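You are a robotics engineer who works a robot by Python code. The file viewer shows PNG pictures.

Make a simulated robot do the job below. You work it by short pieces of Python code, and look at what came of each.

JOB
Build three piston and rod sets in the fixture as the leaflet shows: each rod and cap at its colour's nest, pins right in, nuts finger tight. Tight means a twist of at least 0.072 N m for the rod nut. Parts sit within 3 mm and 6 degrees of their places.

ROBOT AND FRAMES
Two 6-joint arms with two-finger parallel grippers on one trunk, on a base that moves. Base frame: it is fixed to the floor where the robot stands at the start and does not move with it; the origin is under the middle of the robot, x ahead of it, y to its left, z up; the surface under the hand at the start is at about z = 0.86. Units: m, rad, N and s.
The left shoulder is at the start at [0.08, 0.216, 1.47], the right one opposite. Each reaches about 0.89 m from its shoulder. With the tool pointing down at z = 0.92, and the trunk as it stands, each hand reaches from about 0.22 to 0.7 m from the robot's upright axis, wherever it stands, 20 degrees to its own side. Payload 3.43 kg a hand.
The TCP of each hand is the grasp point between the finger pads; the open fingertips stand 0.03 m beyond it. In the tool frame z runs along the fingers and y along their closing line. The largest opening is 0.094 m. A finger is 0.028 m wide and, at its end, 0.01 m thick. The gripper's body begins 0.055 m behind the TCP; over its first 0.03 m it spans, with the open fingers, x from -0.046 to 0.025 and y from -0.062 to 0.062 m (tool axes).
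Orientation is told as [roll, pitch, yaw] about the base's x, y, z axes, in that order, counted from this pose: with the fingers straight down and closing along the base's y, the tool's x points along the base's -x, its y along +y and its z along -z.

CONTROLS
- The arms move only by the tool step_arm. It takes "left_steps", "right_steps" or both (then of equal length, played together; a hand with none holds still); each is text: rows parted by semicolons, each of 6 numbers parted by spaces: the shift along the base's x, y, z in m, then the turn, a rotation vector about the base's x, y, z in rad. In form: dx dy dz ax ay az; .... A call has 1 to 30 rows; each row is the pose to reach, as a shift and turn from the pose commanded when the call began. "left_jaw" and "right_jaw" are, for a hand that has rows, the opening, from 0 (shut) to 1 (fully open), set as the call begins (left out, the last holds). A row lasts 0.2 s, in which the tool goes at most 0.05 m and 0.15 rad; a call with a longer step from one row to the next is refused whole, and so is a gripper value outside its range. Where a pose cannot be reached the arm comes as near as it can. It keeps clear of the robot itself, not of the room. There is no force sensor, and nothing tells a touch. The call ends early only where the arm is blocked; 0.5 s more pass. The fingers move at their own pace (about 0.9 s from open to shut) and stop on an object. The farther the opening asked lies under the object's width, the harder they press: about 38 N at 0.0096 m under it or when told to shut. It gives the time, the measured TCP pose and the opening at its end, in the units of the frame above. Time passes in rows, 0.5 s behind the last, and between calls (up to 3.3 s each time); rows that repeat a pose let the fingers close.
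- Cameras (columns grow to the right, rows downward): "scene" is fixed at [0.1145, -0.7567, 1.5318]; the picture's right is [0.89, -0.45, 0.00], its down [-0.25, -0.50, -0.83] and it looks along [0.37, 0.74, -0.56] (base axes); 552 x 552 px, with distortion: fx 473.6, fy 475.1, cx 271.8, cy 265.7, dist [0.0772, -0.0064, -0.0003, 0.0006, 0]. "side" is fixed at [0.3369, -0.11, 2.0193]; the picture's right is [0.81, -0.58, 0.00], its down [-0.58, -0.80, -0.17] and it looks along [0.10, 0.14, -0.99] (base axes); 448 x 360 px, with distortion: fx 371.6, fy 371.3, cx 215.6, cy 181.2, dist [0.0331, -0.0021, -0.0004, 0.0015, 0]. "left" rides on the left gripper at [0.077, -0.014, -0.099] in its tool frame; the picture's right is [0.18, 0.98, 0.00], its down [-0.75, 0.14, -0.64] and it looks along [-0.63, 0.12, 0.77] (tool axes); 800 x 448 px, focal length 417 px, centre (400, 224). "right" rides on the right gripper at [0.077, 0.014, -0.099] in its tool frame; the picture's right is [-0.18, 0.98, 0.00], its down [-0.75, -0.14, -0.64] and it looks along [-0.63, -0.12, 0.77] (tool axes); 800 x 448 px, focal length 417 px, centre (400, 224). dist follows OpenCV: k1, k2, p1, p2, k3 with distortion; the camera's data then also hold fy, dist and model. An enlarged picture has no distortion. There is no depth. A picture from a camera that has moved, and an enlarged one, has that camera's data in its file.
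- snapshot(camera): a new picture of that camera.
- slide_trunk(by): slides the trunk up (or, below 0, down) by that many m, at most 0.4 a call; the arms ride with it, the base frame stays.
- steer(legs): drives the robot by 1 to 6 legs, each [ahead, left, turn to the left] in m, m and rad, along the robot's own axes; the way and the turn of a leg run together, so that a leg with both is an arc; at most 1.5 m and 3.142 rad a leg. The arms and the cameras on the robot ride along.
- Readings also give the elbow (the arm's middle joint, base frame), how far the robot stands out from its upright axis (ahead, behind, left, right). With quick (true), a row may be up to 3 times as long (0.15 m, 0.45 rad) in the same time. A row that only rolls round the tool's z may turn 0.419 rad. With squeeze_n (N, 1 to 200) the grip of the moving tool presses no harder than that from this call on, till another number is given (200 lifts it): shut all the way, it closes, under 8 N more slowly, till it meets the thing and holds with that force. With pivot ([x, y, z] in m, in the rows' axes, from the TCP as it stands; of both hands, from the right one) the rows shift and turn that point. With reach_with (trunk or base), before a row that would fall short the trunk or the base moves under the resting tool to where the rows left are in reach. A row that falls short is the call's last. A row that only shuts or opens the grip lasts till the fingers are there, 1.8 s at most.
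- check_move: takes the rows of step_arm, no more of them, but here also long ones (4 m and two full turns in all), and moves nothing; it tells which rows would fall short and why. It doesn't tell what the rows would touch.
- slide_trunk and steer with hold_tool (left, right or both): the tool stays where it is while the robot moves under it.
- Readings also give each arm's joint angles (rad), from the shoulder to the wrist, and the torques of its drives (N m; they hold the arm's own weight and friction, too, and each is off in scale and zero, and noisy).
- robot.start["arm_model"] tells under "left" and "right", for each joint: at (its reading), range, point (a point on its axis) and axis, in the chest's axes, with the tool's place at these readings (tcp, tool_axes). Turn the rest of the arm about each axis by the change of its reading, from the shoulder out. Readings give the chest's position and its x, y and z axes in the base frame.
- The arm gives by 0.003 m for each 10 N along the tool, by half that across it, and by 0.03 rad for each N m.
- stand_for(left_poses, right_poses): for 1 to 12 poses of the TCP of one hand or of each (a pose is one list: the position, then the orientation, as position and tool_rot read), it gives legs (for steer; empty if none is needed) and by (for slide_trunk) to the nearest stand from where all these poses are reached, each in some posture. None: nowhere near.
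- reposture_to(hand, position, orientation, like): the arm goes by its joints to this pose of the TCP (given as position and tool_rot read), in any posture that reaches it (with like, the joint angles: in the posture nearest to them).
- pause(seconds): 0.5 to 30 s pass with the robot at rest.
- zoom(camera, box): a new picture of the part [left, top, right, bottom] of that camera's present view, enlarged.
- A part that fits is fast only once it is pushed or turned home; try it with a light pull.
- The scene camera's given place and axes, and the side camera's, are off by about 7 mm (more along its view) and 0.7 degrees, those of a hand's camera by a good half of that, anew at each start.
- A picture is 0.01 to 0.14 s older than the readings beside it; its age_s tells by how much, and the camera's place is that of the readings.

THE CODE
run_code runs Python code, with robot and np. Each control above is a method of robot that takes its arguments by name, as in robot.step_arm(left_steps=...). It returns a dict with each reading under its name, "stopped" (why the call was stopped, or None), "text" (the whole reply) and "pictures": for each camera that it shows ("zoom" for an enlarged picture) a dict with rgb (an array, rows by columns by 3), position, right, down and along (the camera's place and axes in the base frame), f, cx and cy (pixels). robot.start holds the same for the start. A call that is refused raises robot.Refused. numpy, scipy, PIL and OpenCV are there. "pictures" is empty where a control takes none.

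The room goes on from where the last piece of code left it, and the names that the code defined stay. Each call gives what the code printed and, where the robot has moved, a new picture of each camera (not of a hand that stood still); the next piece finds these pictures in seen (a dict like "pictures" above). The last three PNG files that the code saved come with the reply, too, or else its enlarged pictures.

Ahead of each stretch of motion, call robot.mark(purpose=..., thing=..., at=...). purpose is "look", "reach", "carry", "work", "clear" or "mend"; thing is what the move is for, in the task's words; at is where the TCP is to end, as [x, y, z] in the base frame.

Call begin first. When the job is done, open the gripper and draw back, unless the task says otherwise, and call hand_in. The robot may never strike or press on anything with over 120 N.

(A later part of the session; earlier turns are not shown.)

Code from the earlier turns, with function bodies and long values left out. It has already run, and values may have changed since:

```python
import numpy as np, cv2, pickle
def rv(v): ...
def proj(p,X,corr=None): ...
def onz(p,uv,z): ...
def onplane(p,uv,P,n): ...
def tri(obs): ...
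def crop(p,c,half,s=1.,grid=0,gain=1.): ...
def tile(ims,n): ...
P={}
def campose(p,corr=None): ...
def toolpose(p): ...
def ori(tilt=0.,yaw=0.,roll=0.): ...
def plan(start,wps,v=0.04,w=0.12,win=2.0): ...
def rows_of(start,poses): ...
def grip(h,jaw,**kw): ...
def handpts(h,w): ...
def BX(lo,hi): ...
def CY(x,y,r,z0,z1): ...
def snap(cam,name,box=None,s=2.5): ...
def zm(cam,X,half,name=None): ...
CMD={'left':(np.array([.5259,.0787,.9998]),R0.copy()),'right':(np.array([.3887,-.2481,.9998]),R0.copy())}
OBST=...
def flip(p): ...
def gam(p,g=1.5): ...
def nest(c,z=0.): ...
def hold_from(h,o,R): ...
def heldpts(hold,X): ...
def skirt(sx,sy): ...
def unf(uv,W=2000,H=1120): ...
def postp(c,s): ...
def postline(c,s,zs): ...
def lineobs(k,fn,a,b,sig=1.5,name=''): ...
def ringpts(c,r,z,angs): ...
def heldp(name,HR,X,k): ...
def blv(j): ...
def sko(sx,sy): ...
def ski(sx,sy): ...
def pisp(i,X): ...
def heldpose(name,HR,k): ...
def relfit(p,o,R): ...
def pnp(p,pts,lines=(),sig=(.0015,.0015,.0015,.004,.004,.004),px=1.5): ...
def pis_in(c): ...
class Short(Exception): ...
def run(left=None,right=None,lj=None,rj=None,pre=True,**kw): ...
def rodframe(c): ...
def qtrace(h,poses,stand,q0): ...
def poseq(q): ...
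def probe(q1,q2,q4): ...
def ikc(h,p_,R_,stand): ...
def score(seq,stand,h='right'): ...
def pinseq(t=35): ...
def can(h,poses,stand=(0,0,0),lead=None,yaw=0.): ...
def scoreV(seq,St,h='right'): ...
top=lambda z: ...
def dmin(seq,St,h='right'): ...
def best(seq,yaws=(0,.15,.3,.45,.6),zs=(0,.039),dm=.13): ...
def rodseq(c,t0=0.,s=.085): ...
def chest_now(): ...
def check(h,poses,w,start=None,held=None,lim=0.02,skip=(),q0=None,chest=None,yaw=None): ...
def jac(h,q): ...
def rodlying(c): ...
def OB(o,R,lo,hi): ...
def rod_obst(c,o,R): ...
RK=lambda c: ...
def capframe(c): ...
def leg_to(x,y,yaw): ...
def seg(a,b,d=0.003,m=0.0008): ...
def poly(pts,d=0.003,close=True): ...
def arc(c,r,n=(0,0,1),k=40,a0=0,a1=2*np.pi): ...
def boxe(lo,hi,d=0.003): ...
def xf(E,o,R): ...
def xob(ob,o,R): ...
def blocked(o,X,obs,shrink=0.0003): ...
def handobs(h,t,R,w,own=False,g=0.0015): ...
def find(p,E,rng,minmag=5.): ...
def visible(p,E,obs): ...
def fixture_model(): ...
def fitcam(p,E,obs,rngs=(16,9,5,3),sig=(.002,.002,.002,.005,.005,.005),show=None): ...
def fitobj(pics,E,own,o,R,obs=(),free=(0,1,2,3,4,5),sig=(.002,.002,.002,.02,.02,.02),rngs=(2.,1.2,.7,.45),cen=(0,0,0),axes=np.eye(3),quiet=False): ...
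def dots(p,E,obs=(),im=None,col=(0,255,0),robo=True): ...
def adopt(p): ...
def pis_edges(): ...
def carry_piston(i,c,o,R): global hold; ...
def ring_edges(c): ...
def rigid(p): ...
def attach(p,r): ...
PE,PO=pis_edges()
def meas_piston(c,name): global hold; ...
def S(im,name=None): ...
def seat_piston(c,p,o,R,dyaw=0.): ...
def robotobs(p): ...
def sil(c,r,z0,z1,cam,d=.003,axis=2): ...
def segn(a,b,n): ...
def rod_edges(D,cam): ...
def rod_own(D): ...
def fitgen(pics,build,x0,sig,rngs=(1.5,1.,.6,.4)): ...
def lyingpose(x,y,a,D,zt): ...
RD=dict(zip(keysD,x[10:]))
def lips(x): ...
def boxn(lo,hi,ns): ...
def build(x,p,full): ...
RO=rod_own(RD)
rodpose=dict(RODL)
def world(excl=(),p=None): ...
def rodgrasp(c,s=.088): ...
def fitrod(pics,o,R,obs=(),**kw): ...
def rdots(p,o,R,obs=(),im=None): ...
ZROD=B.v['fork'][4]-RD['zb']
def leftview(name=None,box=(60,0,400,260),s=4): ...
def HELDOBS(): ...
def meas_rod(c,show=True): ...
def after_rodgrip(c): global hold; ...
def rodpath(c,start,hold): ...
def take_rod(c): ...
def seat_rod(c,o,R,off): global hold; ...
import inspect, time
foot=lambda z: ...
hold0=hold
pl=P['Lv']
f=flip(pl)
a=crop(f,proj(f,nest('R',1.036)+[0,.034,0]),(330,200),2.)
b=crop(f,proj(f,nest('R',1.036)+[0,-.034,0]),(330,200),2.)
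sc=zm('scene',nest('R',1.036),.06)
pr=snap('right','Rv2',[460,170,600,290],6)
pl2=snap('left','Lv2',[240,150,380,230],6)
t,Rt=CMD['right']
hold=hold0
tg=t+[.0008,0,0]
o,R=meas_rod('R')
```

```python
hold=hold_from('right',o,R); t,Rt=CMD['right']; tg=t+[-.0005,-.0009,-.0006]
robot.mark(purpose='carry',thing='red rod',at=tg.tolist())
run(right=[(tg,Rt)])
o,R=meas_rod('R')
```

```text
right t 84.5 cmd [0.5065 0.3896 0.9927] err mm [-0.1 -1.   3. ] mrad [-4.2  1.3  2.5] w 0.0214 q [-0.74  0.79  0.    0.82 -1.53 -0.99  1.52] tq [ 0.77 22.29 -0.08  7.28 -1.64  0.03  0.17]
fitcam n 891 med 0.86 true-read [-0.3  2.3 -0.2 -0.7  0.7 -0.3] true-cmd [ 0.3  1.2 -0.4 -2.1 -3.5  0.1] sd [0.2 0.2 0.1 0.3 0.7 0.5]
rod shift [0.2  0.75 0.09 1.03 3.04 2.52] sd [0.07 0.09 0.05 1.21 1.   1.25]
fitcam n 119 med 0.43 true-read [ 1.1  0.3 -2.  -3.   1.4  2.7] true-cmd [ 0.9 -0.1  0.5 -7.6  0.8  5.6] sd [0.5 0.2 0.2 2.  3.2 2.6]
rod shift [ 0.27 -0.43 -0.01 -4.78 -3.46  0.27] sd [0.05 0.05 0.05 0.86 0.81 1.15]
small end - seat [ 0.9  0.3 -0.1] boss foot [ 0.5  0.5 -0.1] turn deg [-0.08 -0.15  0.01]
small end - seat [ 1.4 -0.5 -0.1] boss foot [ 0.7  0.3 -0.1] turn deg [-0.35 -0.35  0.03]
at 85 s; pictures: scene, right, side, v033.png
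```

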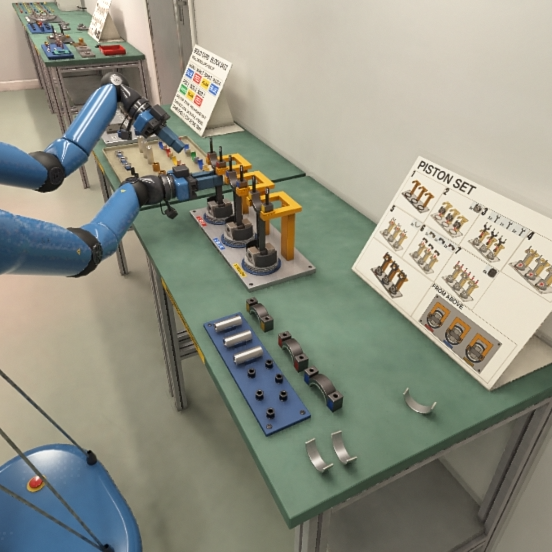

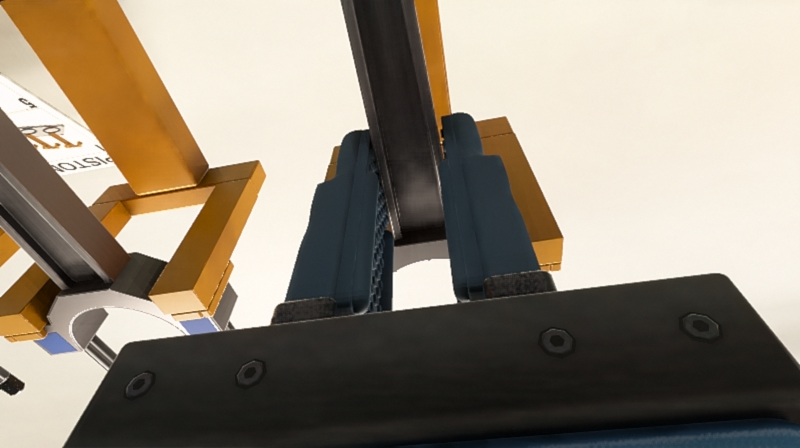

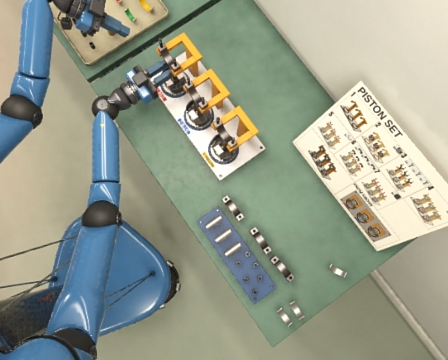

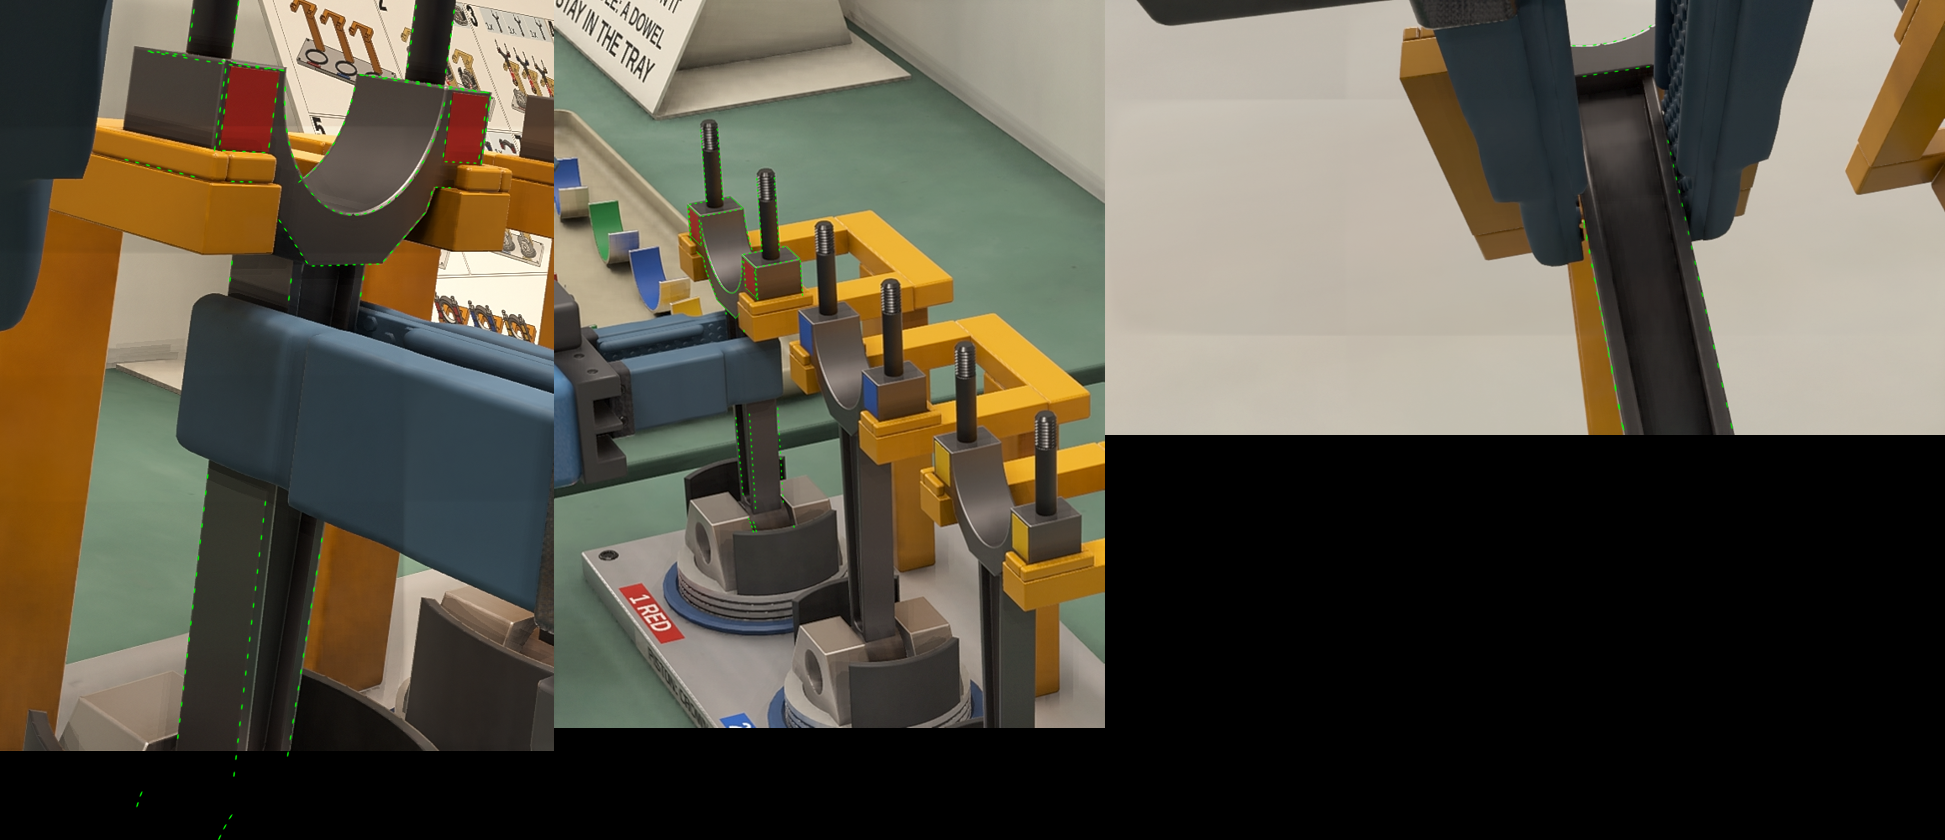

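```python
rodpose['R']=(nest('R',ZROD)+[.0006,.0004,0],np.eye(3)); rod_obst('R',*rodpose['R'])
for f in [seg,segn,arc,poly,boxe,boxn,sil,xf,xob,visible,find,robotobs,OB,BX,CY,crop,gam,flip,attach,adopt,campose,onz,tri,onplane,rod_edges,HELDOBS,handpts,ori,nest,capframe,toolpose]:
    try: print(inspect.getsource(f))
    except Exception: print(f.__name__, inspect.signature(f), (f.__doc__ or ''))
print(list(P)); print(OBST['pin0'],OBST['pin1'],OBST['pin2']); print(RD, RO, PO)
```

```text
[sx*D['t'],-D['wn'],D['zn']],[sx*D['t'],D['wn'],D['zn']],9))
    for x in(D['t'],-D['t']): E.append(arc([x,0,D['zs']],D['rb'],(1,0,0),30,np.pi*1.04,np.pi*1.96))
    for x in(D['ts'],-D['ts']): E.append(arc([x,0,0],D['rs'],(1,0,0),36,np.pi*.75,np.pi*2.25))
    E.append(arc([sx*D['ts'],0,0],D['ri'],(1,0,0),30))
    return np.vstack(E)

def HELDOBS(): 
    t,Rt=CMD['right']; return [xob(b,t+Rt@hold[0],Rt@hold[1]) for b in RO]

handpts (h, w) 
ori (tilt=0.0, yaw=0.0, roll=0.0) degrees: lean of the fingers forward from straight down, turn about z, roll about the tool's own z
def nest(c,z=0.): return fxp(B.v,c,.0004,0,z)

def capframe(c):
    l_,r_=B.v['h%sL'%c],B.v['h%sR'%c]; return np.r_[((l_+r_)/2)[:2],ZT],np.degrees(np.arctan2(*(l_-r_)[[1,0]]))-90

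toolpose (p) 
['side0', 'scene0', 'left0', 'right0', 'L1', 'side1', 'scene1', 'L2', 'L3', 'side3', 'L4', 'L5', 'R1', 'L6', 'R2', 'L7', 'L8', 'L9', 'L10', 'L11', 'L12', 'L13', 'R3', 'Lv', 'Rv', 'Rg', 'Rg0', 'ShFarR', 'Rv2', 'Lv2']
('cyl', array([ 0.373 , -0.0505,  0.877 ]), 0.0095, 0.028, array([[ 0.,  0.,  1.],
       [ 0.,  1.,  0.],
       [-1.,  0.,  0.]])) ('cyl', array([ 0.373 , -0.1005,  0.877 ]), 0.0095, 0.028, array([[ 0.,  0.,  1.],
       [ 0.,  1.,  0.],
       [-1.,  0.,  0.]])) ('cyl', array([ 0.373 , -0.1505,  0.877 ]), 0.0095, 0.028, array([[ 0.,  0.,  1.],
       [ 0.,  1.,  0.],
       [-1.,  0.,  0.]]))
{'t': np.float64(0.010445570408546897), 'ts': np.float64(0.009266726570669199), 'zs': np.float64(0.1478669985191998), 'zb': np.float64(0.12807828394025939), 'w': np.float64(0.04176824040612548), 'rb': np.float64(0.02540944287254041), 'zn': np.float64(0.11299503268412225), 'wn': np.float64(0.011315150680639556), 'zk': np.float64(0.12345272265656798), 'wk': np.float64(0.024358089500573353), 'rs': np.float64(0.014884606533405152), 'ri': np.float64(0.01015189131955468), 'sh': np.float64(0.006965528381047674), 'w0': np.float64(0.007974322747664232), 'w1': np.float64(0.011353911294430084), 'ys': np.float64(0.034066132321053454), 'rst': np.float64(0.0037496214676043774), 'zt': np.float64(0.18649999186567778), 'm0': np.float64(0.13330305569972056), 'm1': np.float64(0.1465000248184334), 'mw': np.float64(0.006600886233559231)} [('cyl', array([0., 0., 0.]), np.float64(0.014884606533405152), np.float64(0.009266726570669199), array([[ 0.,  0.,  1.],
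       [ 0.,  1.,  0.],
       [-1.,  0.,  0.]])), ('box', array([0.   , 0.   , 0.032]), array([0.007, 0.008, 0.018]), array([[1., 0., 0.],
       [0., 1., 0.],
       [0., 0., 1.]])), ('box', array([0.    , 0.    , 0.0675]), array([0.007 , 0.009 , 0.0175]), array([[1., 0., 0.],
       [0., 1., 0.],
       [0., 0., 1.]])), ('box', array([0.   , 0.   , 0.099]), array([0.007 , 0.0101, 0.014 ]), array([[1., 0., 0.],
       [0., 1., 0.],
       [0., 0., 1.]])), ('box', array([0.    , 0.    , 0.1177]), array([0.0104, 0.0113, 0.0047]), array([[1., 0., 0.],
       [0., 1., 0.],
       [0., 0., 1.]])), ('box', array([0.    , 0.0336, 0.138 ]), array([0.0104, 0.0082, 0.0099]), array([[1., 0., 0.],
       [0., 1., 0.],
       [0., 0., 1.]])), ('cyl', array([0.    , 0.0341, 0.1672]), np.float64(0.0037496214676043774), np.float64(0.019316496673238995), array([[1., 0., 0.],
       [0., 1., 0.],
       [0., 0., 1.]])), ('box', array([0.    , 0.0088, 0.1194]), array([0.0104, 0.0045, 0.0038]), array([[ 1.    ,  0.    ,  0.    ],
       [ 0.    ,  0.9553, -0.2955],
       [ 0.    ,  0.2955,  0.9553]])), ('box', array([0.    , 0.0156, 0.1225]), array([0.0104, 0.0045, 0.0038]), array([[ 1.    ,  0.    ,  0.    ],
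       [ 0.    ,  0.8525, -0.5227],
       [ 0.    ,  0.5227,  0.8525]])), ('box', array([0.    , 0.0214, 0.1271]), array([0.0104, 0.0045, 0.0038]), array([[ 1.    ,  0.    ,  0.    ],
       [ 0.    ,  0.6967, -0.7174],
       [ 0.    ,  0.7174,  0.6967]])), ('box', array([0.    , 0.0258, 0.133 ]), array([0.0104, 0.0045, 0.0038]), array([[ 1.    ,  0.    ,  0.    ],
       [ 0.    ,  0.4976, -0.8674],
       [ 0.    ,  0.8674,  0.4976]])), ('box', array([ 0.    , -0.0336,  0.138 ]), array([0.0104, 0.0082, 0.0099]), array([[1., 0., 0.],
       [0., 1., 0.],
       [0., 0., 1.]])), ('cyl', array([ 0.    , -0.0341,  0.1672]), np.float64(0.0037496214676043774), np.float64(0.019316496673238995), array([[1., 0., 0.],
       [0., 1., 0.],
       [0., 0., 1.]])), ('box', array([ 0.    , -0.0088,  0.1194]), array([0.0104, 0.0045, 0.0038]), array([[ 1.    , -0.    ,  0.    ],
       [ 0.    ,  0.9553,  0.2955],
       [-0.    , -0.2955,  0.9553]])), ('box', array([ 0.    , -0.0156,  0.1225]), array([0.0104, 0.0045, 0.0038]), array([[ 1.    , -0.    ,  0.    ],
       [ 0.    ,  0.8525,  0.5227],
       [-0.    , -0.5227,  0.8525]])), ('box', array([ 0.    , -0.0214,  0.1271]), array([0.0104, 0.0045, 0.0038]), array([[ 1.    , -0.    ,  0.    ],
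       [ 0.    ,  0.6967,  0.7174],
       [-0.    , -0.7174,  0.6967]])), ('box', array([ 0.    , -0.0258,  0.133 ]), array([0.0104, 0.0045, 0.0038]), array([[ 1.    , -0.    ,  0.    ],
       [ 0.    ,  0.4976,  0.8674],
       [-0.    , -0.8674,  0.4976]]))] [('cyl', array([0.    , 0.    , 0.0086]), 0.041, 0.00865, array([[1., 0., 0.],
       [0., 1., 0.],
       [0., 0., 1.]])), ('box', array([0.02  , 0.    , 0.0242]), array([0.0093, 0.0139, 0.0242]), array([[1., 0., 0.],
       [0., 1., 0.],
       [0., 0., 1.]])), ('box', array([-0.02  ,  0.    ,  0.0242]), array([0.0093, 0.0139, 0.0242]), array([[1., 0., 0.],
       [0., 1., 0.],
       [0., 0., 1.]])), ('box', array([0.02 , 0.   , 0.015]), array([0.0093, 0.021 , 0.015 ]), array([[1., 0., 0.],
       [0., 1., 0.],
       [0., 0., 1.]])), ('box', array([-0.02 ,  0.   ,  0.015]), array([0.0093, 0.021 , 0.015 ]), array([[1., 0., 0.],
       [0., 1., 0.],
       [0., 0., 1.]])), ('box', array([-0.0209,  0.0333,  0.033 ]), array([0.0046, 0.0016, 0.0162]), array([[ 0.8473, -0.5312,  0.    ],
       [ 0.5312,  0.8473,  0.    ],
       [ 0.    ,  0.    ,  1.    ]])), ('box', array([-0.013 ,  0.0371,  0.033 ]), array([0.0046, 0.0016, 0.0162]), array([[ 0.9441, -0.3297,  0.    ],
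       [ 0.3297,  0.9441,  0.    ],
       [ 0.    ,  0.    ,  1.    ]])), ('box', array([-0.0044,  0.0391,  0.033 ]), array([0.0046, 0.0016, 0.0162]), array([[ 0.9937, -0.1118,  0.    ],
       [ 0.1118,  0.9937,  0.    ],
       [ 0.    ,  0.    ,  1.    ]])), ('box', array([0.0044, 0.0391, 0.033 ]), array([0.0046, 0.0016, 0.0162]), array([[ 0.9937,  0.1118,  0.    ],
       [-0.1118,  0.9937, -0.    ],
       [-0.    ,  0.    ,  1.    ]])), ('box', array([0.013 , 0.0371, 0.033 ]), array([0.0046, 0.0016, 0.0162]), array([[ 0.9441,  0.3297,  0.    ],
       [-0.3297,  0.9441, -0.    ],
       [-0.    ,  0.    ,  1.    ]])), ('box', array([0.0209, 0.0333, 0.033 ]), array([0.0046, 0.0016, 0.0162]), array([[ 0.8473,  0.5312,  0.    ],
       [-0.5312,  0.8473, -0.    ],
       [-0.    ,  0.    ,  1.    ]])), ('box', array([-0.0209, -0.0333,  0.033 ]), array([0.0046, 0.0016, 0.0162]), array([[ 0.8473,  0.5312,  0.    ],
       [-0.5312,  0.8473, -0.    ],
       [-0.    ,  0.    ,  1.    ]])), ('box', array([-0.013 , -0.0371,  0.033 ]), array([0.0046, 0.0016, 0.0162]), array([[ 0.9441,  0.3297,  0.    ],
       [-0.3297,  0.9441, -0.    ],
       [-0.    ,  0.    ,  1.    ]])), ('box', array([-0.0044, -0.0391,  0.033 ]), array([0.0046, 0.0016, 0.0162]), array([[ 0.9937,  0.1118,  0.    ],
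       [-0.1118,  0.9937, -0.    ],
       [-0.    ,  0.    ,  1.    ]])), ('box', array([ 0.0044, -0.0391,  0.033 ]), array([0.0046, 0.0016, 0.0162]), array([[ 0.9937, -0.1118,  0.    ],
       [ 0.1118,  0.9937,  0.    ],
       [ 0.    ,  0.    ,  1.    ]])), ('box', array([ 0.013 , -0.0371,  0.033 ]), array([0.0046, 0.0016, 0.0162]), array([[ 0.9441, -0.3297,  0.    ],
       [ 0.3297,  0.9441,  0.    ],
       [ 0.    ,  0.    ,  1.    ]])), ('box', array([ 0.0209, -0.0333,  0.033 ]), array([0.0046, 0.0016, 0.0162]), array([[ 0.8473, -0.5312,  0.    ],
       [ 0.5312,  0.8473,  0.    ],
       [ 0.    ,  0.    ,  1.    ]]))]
at 85 s; pictures: none, as the robot has not moved
```

```python
X=np.array([.372,-.1,.877])
sc=snap('scene','PinSc',[200,300,285,375],6); sd=snap('side','PinSd',[190,205,255,270],6)
S(tile([cv2.resize(gam(sc,1.2)['rgb'],None,fx=1.8,fy=1.8),cv2.resize(gam(sd,1.2)['rgb'],None,fx=2,fy=2)],2))
```

```text
at 85 s; pictures: v034.png
```

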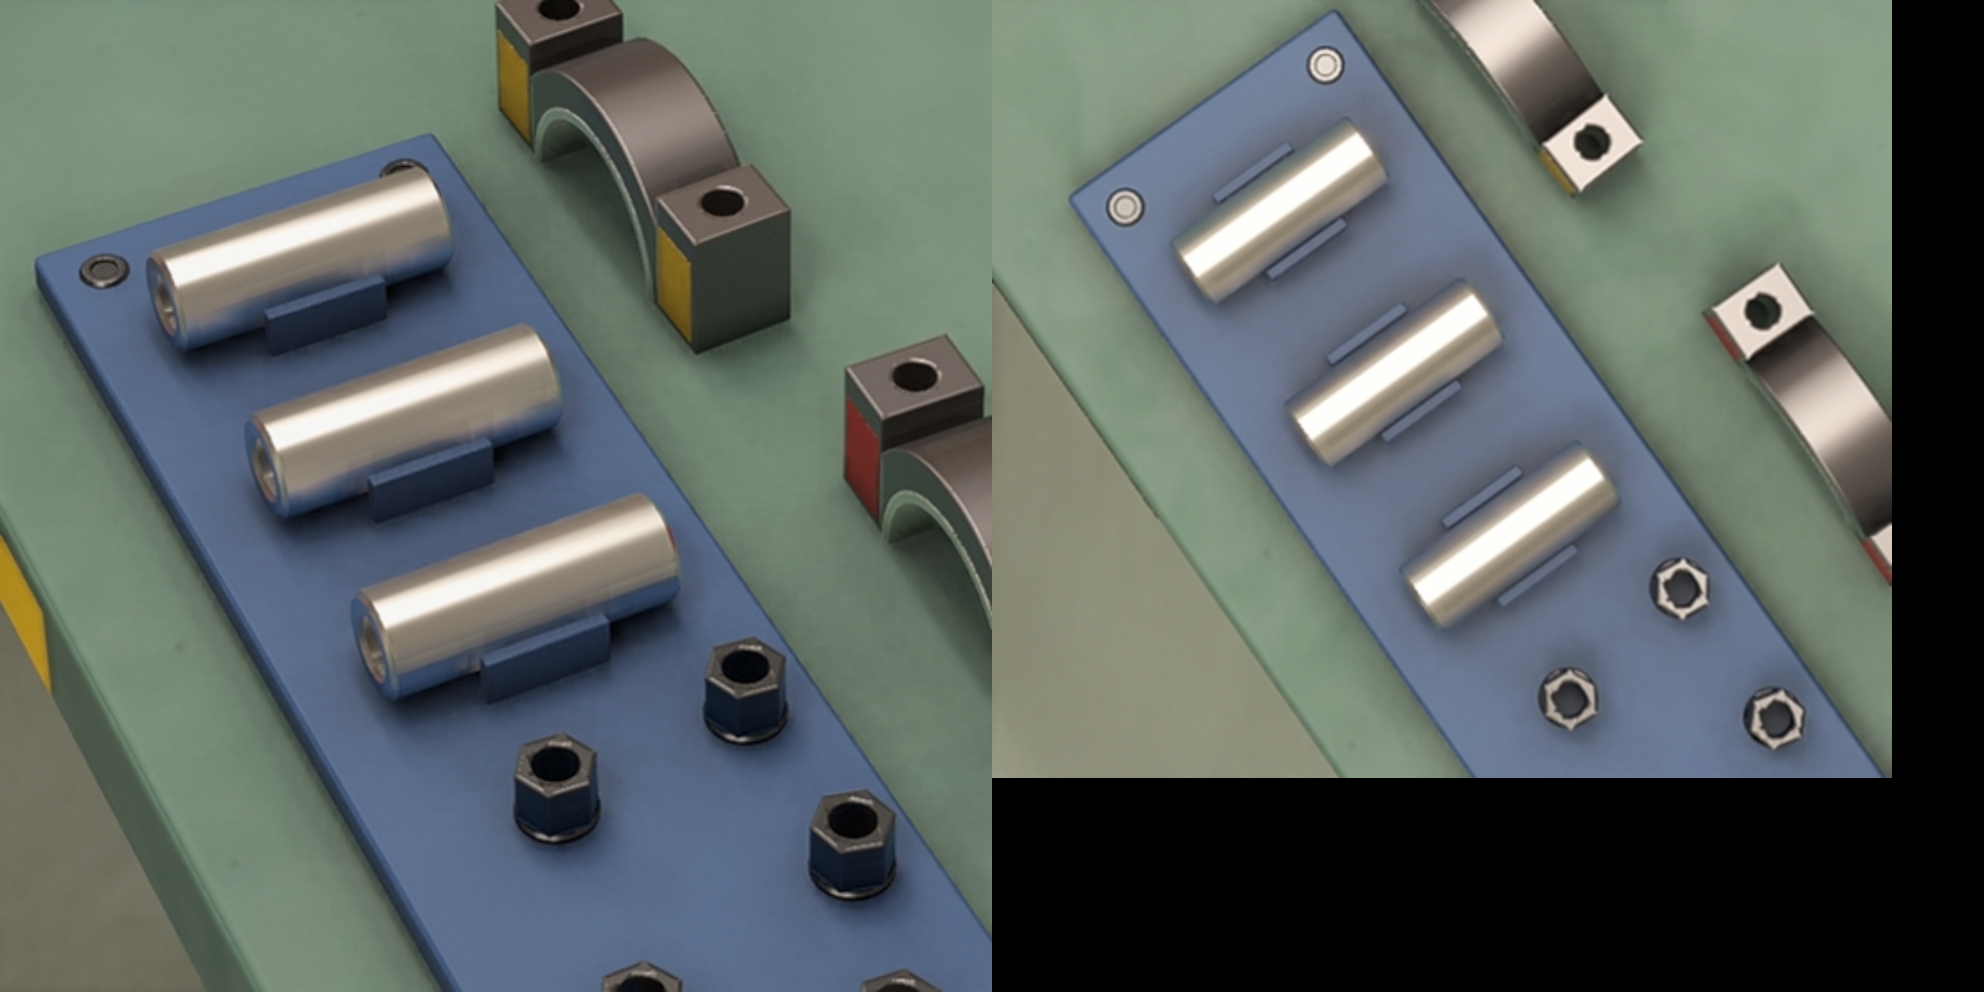

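```python
for k,p in P.items():
    h,w=p['rgb'].shape[:2]; X=np.array([[.373,y,.877] for y in(-.05,-.1,-.15)]); uv=proj(p,X); C,Rc=campose(p)[:2]
    if ((uv>0)&(uv<[w,h])).all(1).any() and ((X-C)@Rc[:,2]>0).all(): print(k,p['cam'],(w,h),uv.round(0).tolist(),np.linalg.norm(X[1]-C).round(2),p.get('old'))
PD=dict(r=.0098,L=.056,ch=.001,ri=.0055)
def pin_edges(D,cam):
    r,h,ch=D['r'],D['L']/2,D['ch']; s=np.sign(cam[0]) if abs(cam[0])>h else 0
    v=cam*[0,1,1]; Lc=np.linalg.norm(v); v=v/Lc; u=np.cross([1,0,0],v); a=np.arccos(r/Lc); E=[]
    for s_ in(1,-1): q=r*(np.cos(a)*v+s_*np.sin(a)*u); E.append(segn(q+[-h+2*ch,0,0],q+[h-2*ch,0,0],20))
    def ring(x,rr,a0,a1,n):
        t=np.linspace(a0,a1,n); return np.c_[np.array([x,0,0])+rr*(np.outer(np.cos(t),v)+np.outer(np.sin(t),u)),np.outer(-np.sin(t),v)+np.outer(np.cos(t),u)]
    for e in(1,-1):
        if e==s: E+=[ring(e*h,r-ch,1.8,2*np.pi-1.8,12),ring(e*h,D['ri'],0,2*np.pi*15/16,16)]
        else:
            steep=abs(cam[0]-e*h)>Lc
            E.append(ring(e*(h-ch),r,-1.3,1.3,12) if steep else ring(e*h,r-ch,-1.1,1.1,12))
    return np.vstack(E)
def pin_ob(o,R,D=None): D=D or PD; return ('cyl',np.array(o),D['r']-.0003,D['L']/2-.0003,R@rv([0,np.pi/2,0]))
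pics=[P['PinSc'],P['PinSd']]
x0=np.array([.373,-.0505,0,.373,-.1005,0,.373,-.1505,0,.877,.0098,.056]); sig=[.003,.002,.03]*3+[.002,.001,.003]
def pinb(x,p,full):
    D=dict(PD,r=x[10],L=x[11]); E=[];O=[]
    for i in range(3):
        o=np.array([x[3*i],x[3*i+1],x[9]]); R=rv([0,0,x[3*i+2]]); o0=np.array([x0[3*i],x0[3*i+1],x0[9]])
        E.append(xf(pin_edges(D,campose(p)[0]-o0),o,R)); O+=[pin_ob(o,R,D)]+[BX([.358,o0[1]+s*.0118-.0018,.86],[.386,o0[1]+s*.0118+.0018,.877]) for s in(1,-1)]
    return np.vstack(E),O
x,sd=fitgen(pics,pinb,x0,sig,(3,2,1.3,.8,.5)); print(x.round(4),(sd*1000).round(2))
S(tile([dots(q,*pinb(x,q,True)) for q in [crop(gam(pics[0],1.2),(240,210),(240,210),2.),crop(gam(pics[1],1.2),(200,190),(200,190),2.2)]],2))
```

```text
side0 side (1527, 1852) [[625.0, 1178.0], [683.0, 1259.0], [741.0, 1341.0]] 1.14 True
scene0 scene (1818, 1959) [[498.0, 976.0], [556.0, 1066.0], [618.0, 1163.0]] 0.96 True
PinSc scene (551, 551) [[170.0, 142.0], [228.0, 232.0], [291.0, 329.0]] 0.96 None
PinSd side (450, 389) [[146.0, 103.0], [203.0, 184.0], [261.0, 266.0]] 1.14 None
[ 0.3718 -0.0514 -0.0017  0.3718 -0.1014 -0.0016  0.3718 -0.1515 -0.0006  0.8763  0.0086  0.0548] [0.14 0.16 6.81 0.13 0.15 6.2  0.13 0.18 6.94 0.17 0.06 0.17]
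at 85 s; pictures: v035.png
```

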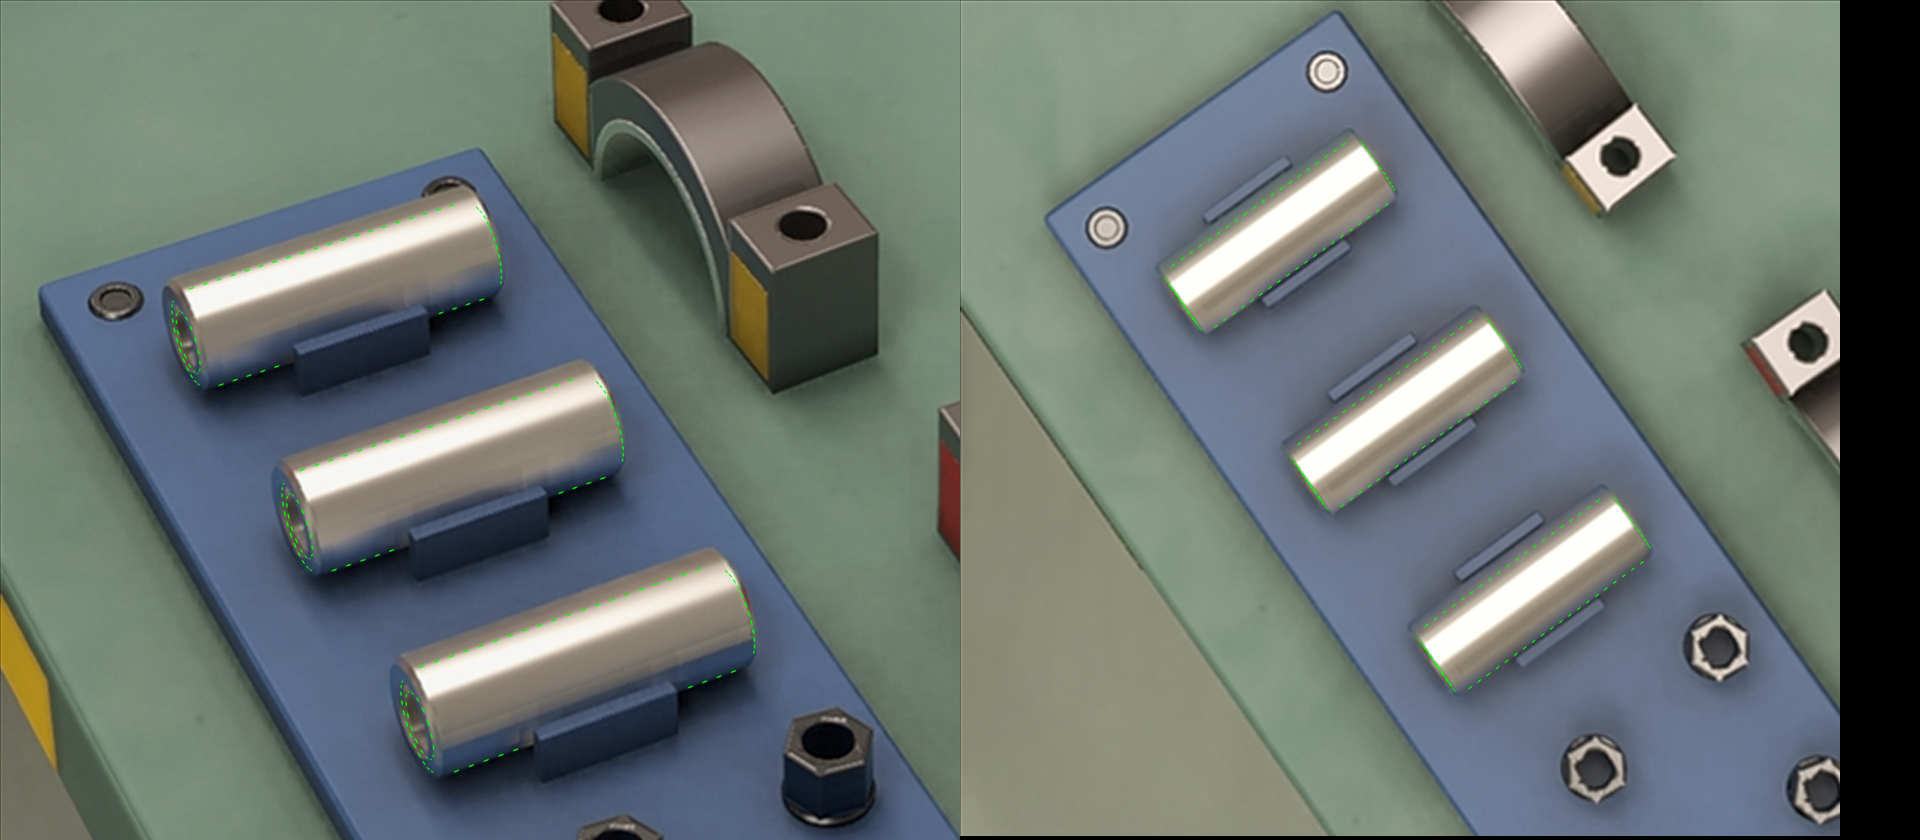

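```python
x0=np.array([.3718,-.0507,0,.3718,-.1007,0,.3718,-.1507,0,.8768,.0099,.0555]); sig=[.001,.001,.02]*3+[.001,.0003,.002]
x,sd=fitgen(pics,pinb,x0,sig,(.9,.8,.7,.6)); print(x.round(4),(sd*1000).round(2))
S(tile([dots(q,*pinb(x,q,True)) for q in [crop(gam(pics[0],1.2),(240,210),(240,210),2.),crop(gam(pics[1],1.2),(200,190),(200,190),2.2)]],2))
```

```text
[ 0.3716 -0.0503 -0.0019  0.3717 -0.1003 -0.002   0.3716 -0.1505 -0.0015  0.8773  0.01    0.0546] [0.12 0.16 7.39 0.11 0.16 7.32 0.11 0.16 8.11 0.15 0.06 0.13]
at 85 s; pictures: v036.png
```

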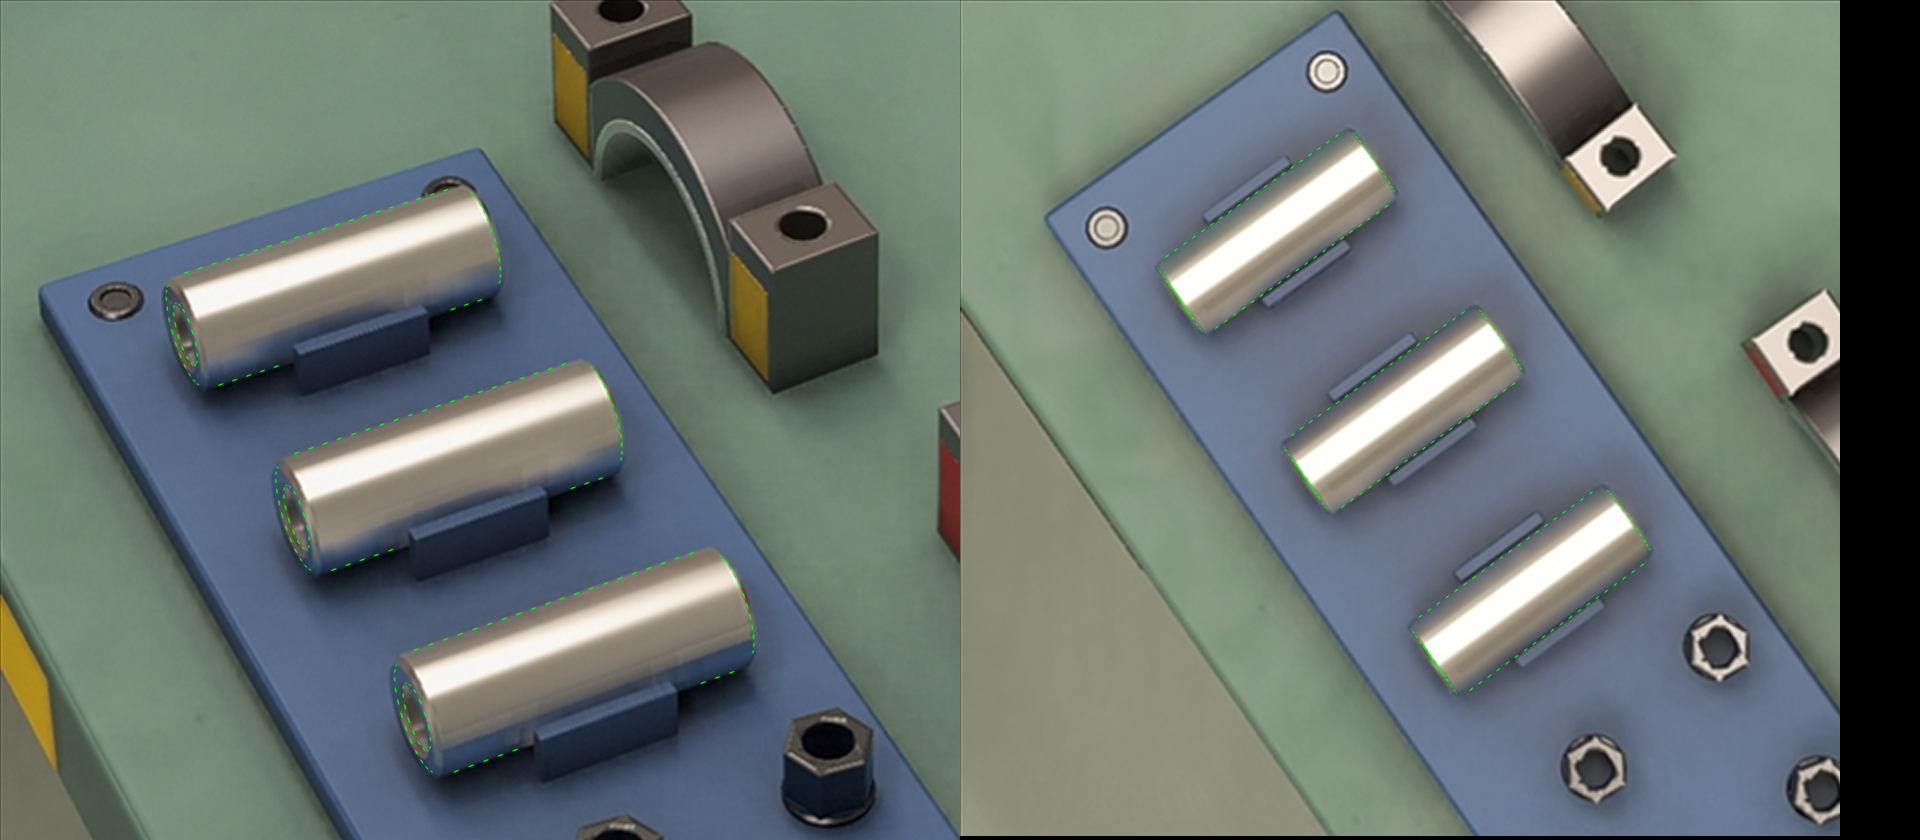

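```python
PD.update(r=.01,L=.0548); PINL={i:np.array([x[3*i],x[3*i+1],.877]) for i in range(3)}
for b_,t_ in(((300,394),(297,354)),((416,579),(412,536)),((541,780),(537,739)),((430,353),(429,314))):
    Xb=onz(pics[0],np.array(b_)/2,.867); Xt=onplane(pics[0],np.array(t_)/2,Xb,np.array([0,1.,0])); print(np.round(Xb,4),np.round(Xt,4))
for i in range(3):
    OBST['pin%d'%i]=pin_ob(PINL[i],np.eye(3))
    for s_ in(1,-1): OBST['rail%d%+d'%(i,s_)]=BX([.3596,PINL[i][1]+s_*.0118-.0013,.86],[.3836,PINL[i][1]+s_*.0118+.0013,.876])
TP=38
def pingrasp(i): return PINL[i]+[-PD['L']/2-.003,0,.024],ori(TP)
g=pingrasp(0); t,Rt=CMD['right']
wp=[(t+[-.055,0,0],Rt,.025),([.42,.28,1.0],ori(78)),([.36,.03,.965],ori(42)),(g[0]+[.002,0,.03],g[1],.025),(*g,.012)]
pl_=plan(CMD['right'],wp); check('right',pl_,.038)
print(robot.check_move(right_steps=rows_of(CMD['right'],pl_))['text'])
for i in(1,2):
    g_=pingrasp(i); print(robot.check_move(right_steps=rows_of(CMD['right'],pl_[:-4]+[(g_[0]+[0,0,.03],g_[1]),g_]))['text'])
```

```text
[ 0.3599 -0.0622  0.867 ] [ 0.3599 -0.0622  0.8761]
[ 0.36   -0.1122  0.867 ] [ 0.3598 -0.1122  0.8768]
[ 0.3601 -0.1624  0.867 ] [ 0.3597 -0.1624  0.8763]
[ 0.3838 -0.0626  0.867 ] [ 0.384  -0.0626  0.8758]
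20 rows; ik err 0.0000 margin 0.10 maxdq 0.22 q [-0.02 -0.15  0.    2.42 -0.17 -1.62  0.21] | finger-tray 1.7@20, finger-rail0+1 6.1@20, finger-rail0-1 6.1@20, finger-rail1+1 7.2@20, finger-rodMR 7.8@1, finger-table 9.0@20, finger-pin0 9.3@20, finger-pin1 10.5@20, finger-forkLR 13.9@1, finger-forkRR 14.5@1, finger-rodBR 17.4@1
every row is in reach
every row is in reach
every row is in reach
at 85 s; pictures: scene, side
```

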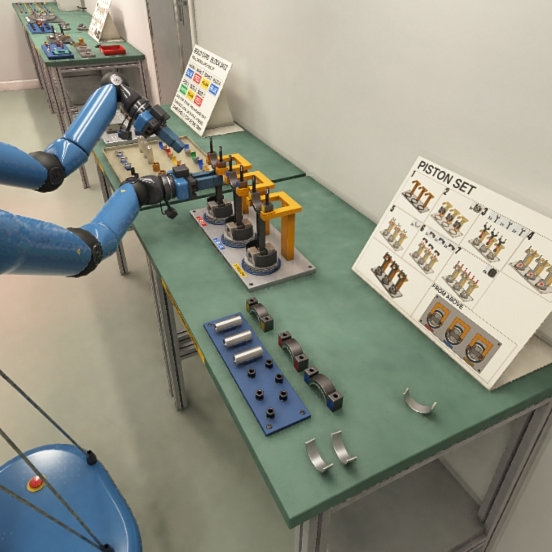

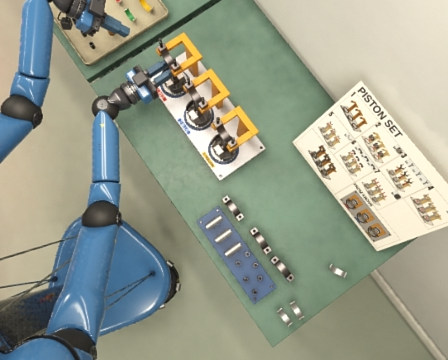

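```python
def pingrasp(i): return PINL[i]+[-PD['L']/2-.0035,0,.0248],ori(TP)
g=pingrasp(0); wp=wp[:3]+[(g[0]+[.002,0,.03],g[1],.025),(*g,.012)]
robot.mark(purpose='clear',thing='red rod',at=(t+[-.055,0,0]).tolist())
grip('right',.40)
robot.mark(purpose='reach',thing='pin',at=g[0].tolist())
run(right=plan(CMD['right'],wp))
HELDOBS=lambda:[]
p=snap('right','Rp0',s=2); sc=zm('scene',PINL[0]+[-.01,0,.01],.06)
E=np.vstack([xf(pin_edges(PD,campose(p)[0]-PINL[i]),PINL[i],np.eye(3)) for i in range(3)]); O=[OBST[k] for k in OBST if k[:3] in('pin','rai')]
S(flip(dict(p,rgb=dots(gam(p,1.3),E,O)))['rgb']); S(gam(sc,1.3))
```

```text
right t 86.1 cmd [0.5065 0.3896 0.9927] err mm [ 0.5 -0.6  0.7] mrad [-4.6  0.4  2.5] w 0.0377 q [-0.74  0.79  0.    0.81 -1.54 -0.99  1.53] tq [ 0.43 21.   -0.06  5.93 -1.14  0.14  0.1 ]
right t 90.4 cmd [ 0.3407 -0.0503  0.9018] err mm [-0.1 -2.   0.1] mrad [ 0.8 -3.8  3.6] w 0.0377 q [-0.02 -0.15  0.    2.42 -0.16 -1.62  0.2 ] tq [-0.1   5.89 -0.04  5.02 -0.24  0.88  0.1 ]
at 90 s; pictures: scene, right, side, v037.png, v038.png
```

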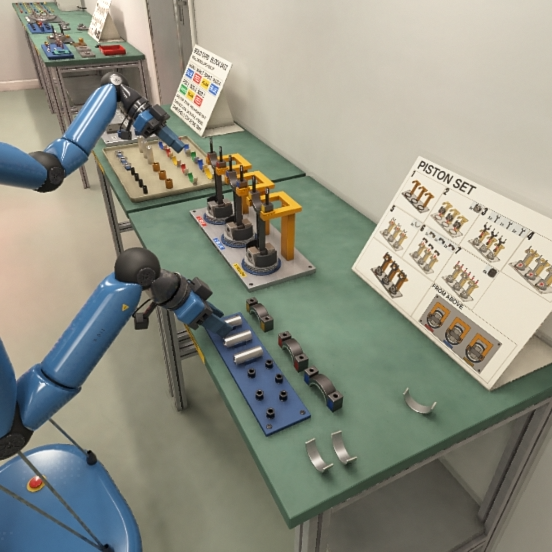

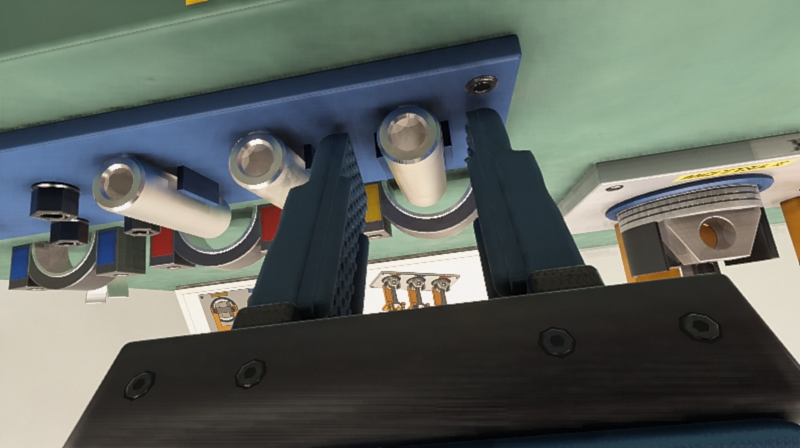

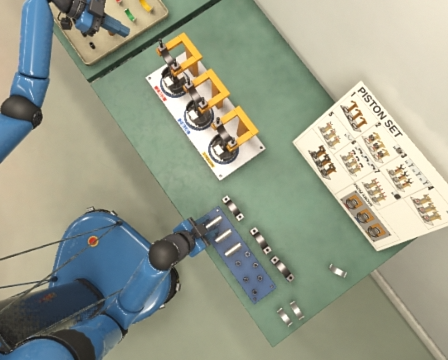

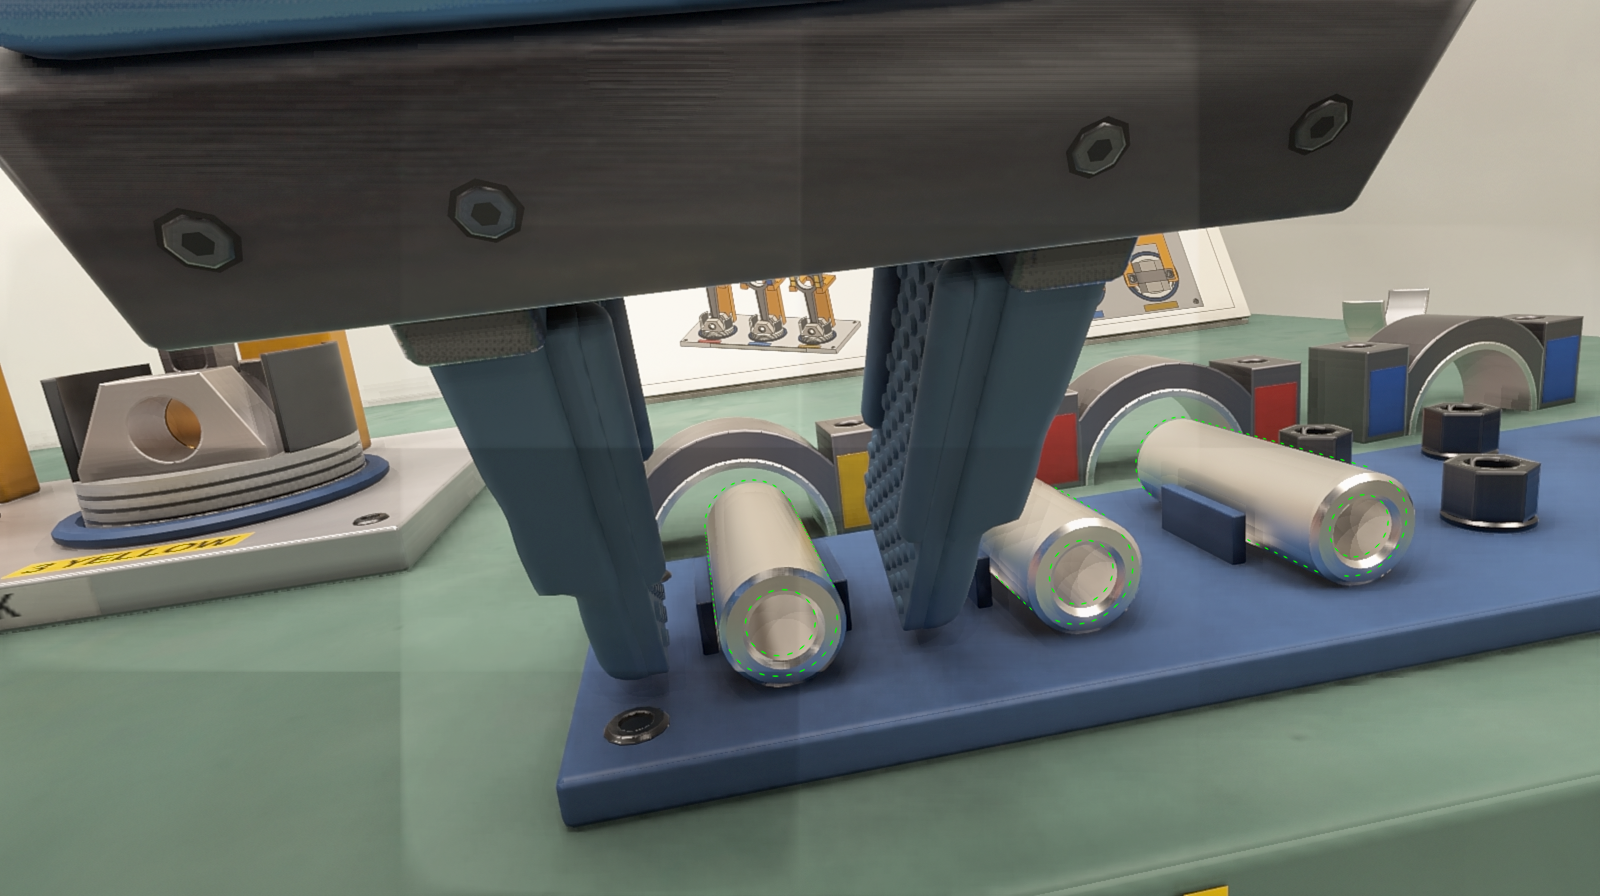

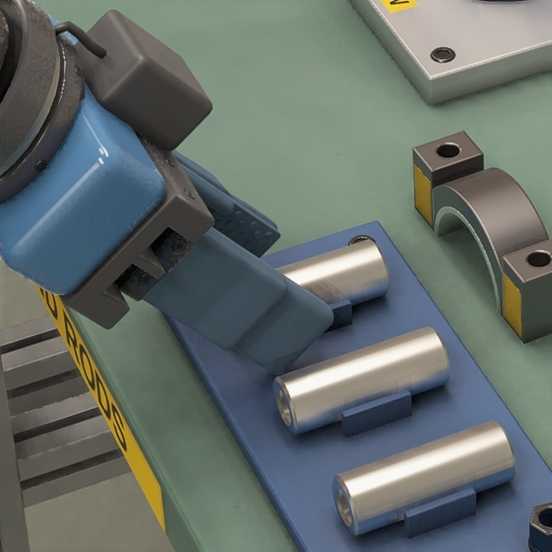

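```python
pz=snap('right','Rp0z',[80,90,460,250],5)
def pin_edges(D,cam):
    r,h,ch=D['r'],D['L']/2,D['ch']; s=np.sign(cam[0]) if abs(cam[0])>h else 0
    v=cam*[0,1,1]; Lc=np.linalg.norm(v); v=v/Lc; u=np.cross([1,0,0],v); a=np.arccos(min(r/Lc,1)); E=[]
    for s_ in(1,-1): q=r*(np.cos(a)*v+s_*np.sin(a)*u); E.append(segn(q+[-h+2*ch,0,0],q+[h-2*ch,0,0],20))
    def ring(x,rr,a0,a1,n):
        t=np.linspace(a0,a1,n); return np.c_[np.array([x,0,0])+rr*(np.outer(np.cos(t),v)+np.outer(np.sin(t),u)),np.outer(-np.sin(t),v)+np.outer(np.cos(t),u)]
    for e in(1,-1):
        steep=abs(cam[0]-e*h)>Lc
        if e==s and steep: E+=[ring(e*h,r-ch,0,2*np.pi*23/24,24),ring(e*(h-ch),r,-1.3,1.3,12),ring(e*h,D['ri'],0,2*np.pi*15/16,16)]
        elif e==s: E+=[ring(e*h,r-ch,1.8,2*np.pi-1.8,12),ring(e*(h-ch),r,-1.2,1.2,12)]
        else: E.append(ring(e*(h-ch),r,-1.2,1.2,12) if steep else ring(e*h,r-ch,-1.,1.,12))
    return np.vstack(E)
PD.update(ch=.0015,ri=.0062,L=.0552)
def pinsE(p,ids=(0,1,2)): return np.vstack([xf(pin_edges(PD,campose(p)[0]-PINL[i]),PINL[i],np.eye(3)) for i in ids])
O=[OBST[k] for k in OBST if k[:3] in('pin','rai')]
fitcam(pz,pinsE(pz),O,rngs=(12,8,5,4))
S(flip(dict(pz,rgb=dots(gam(pz,1.3),pinsE(pz),O)))['rgb'])
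```

```text
fitcam n 157 med 0.34 true-read [-0.3  0.3  0.6  0.5  0.8  0.1] true-cmd [-0.3 -0.8  0.5  1.4 -2.6  4.4] sd [0.4 0.1 0.2 1.5 2.7 2.2]
at 90 s; pictures: v039.png
```

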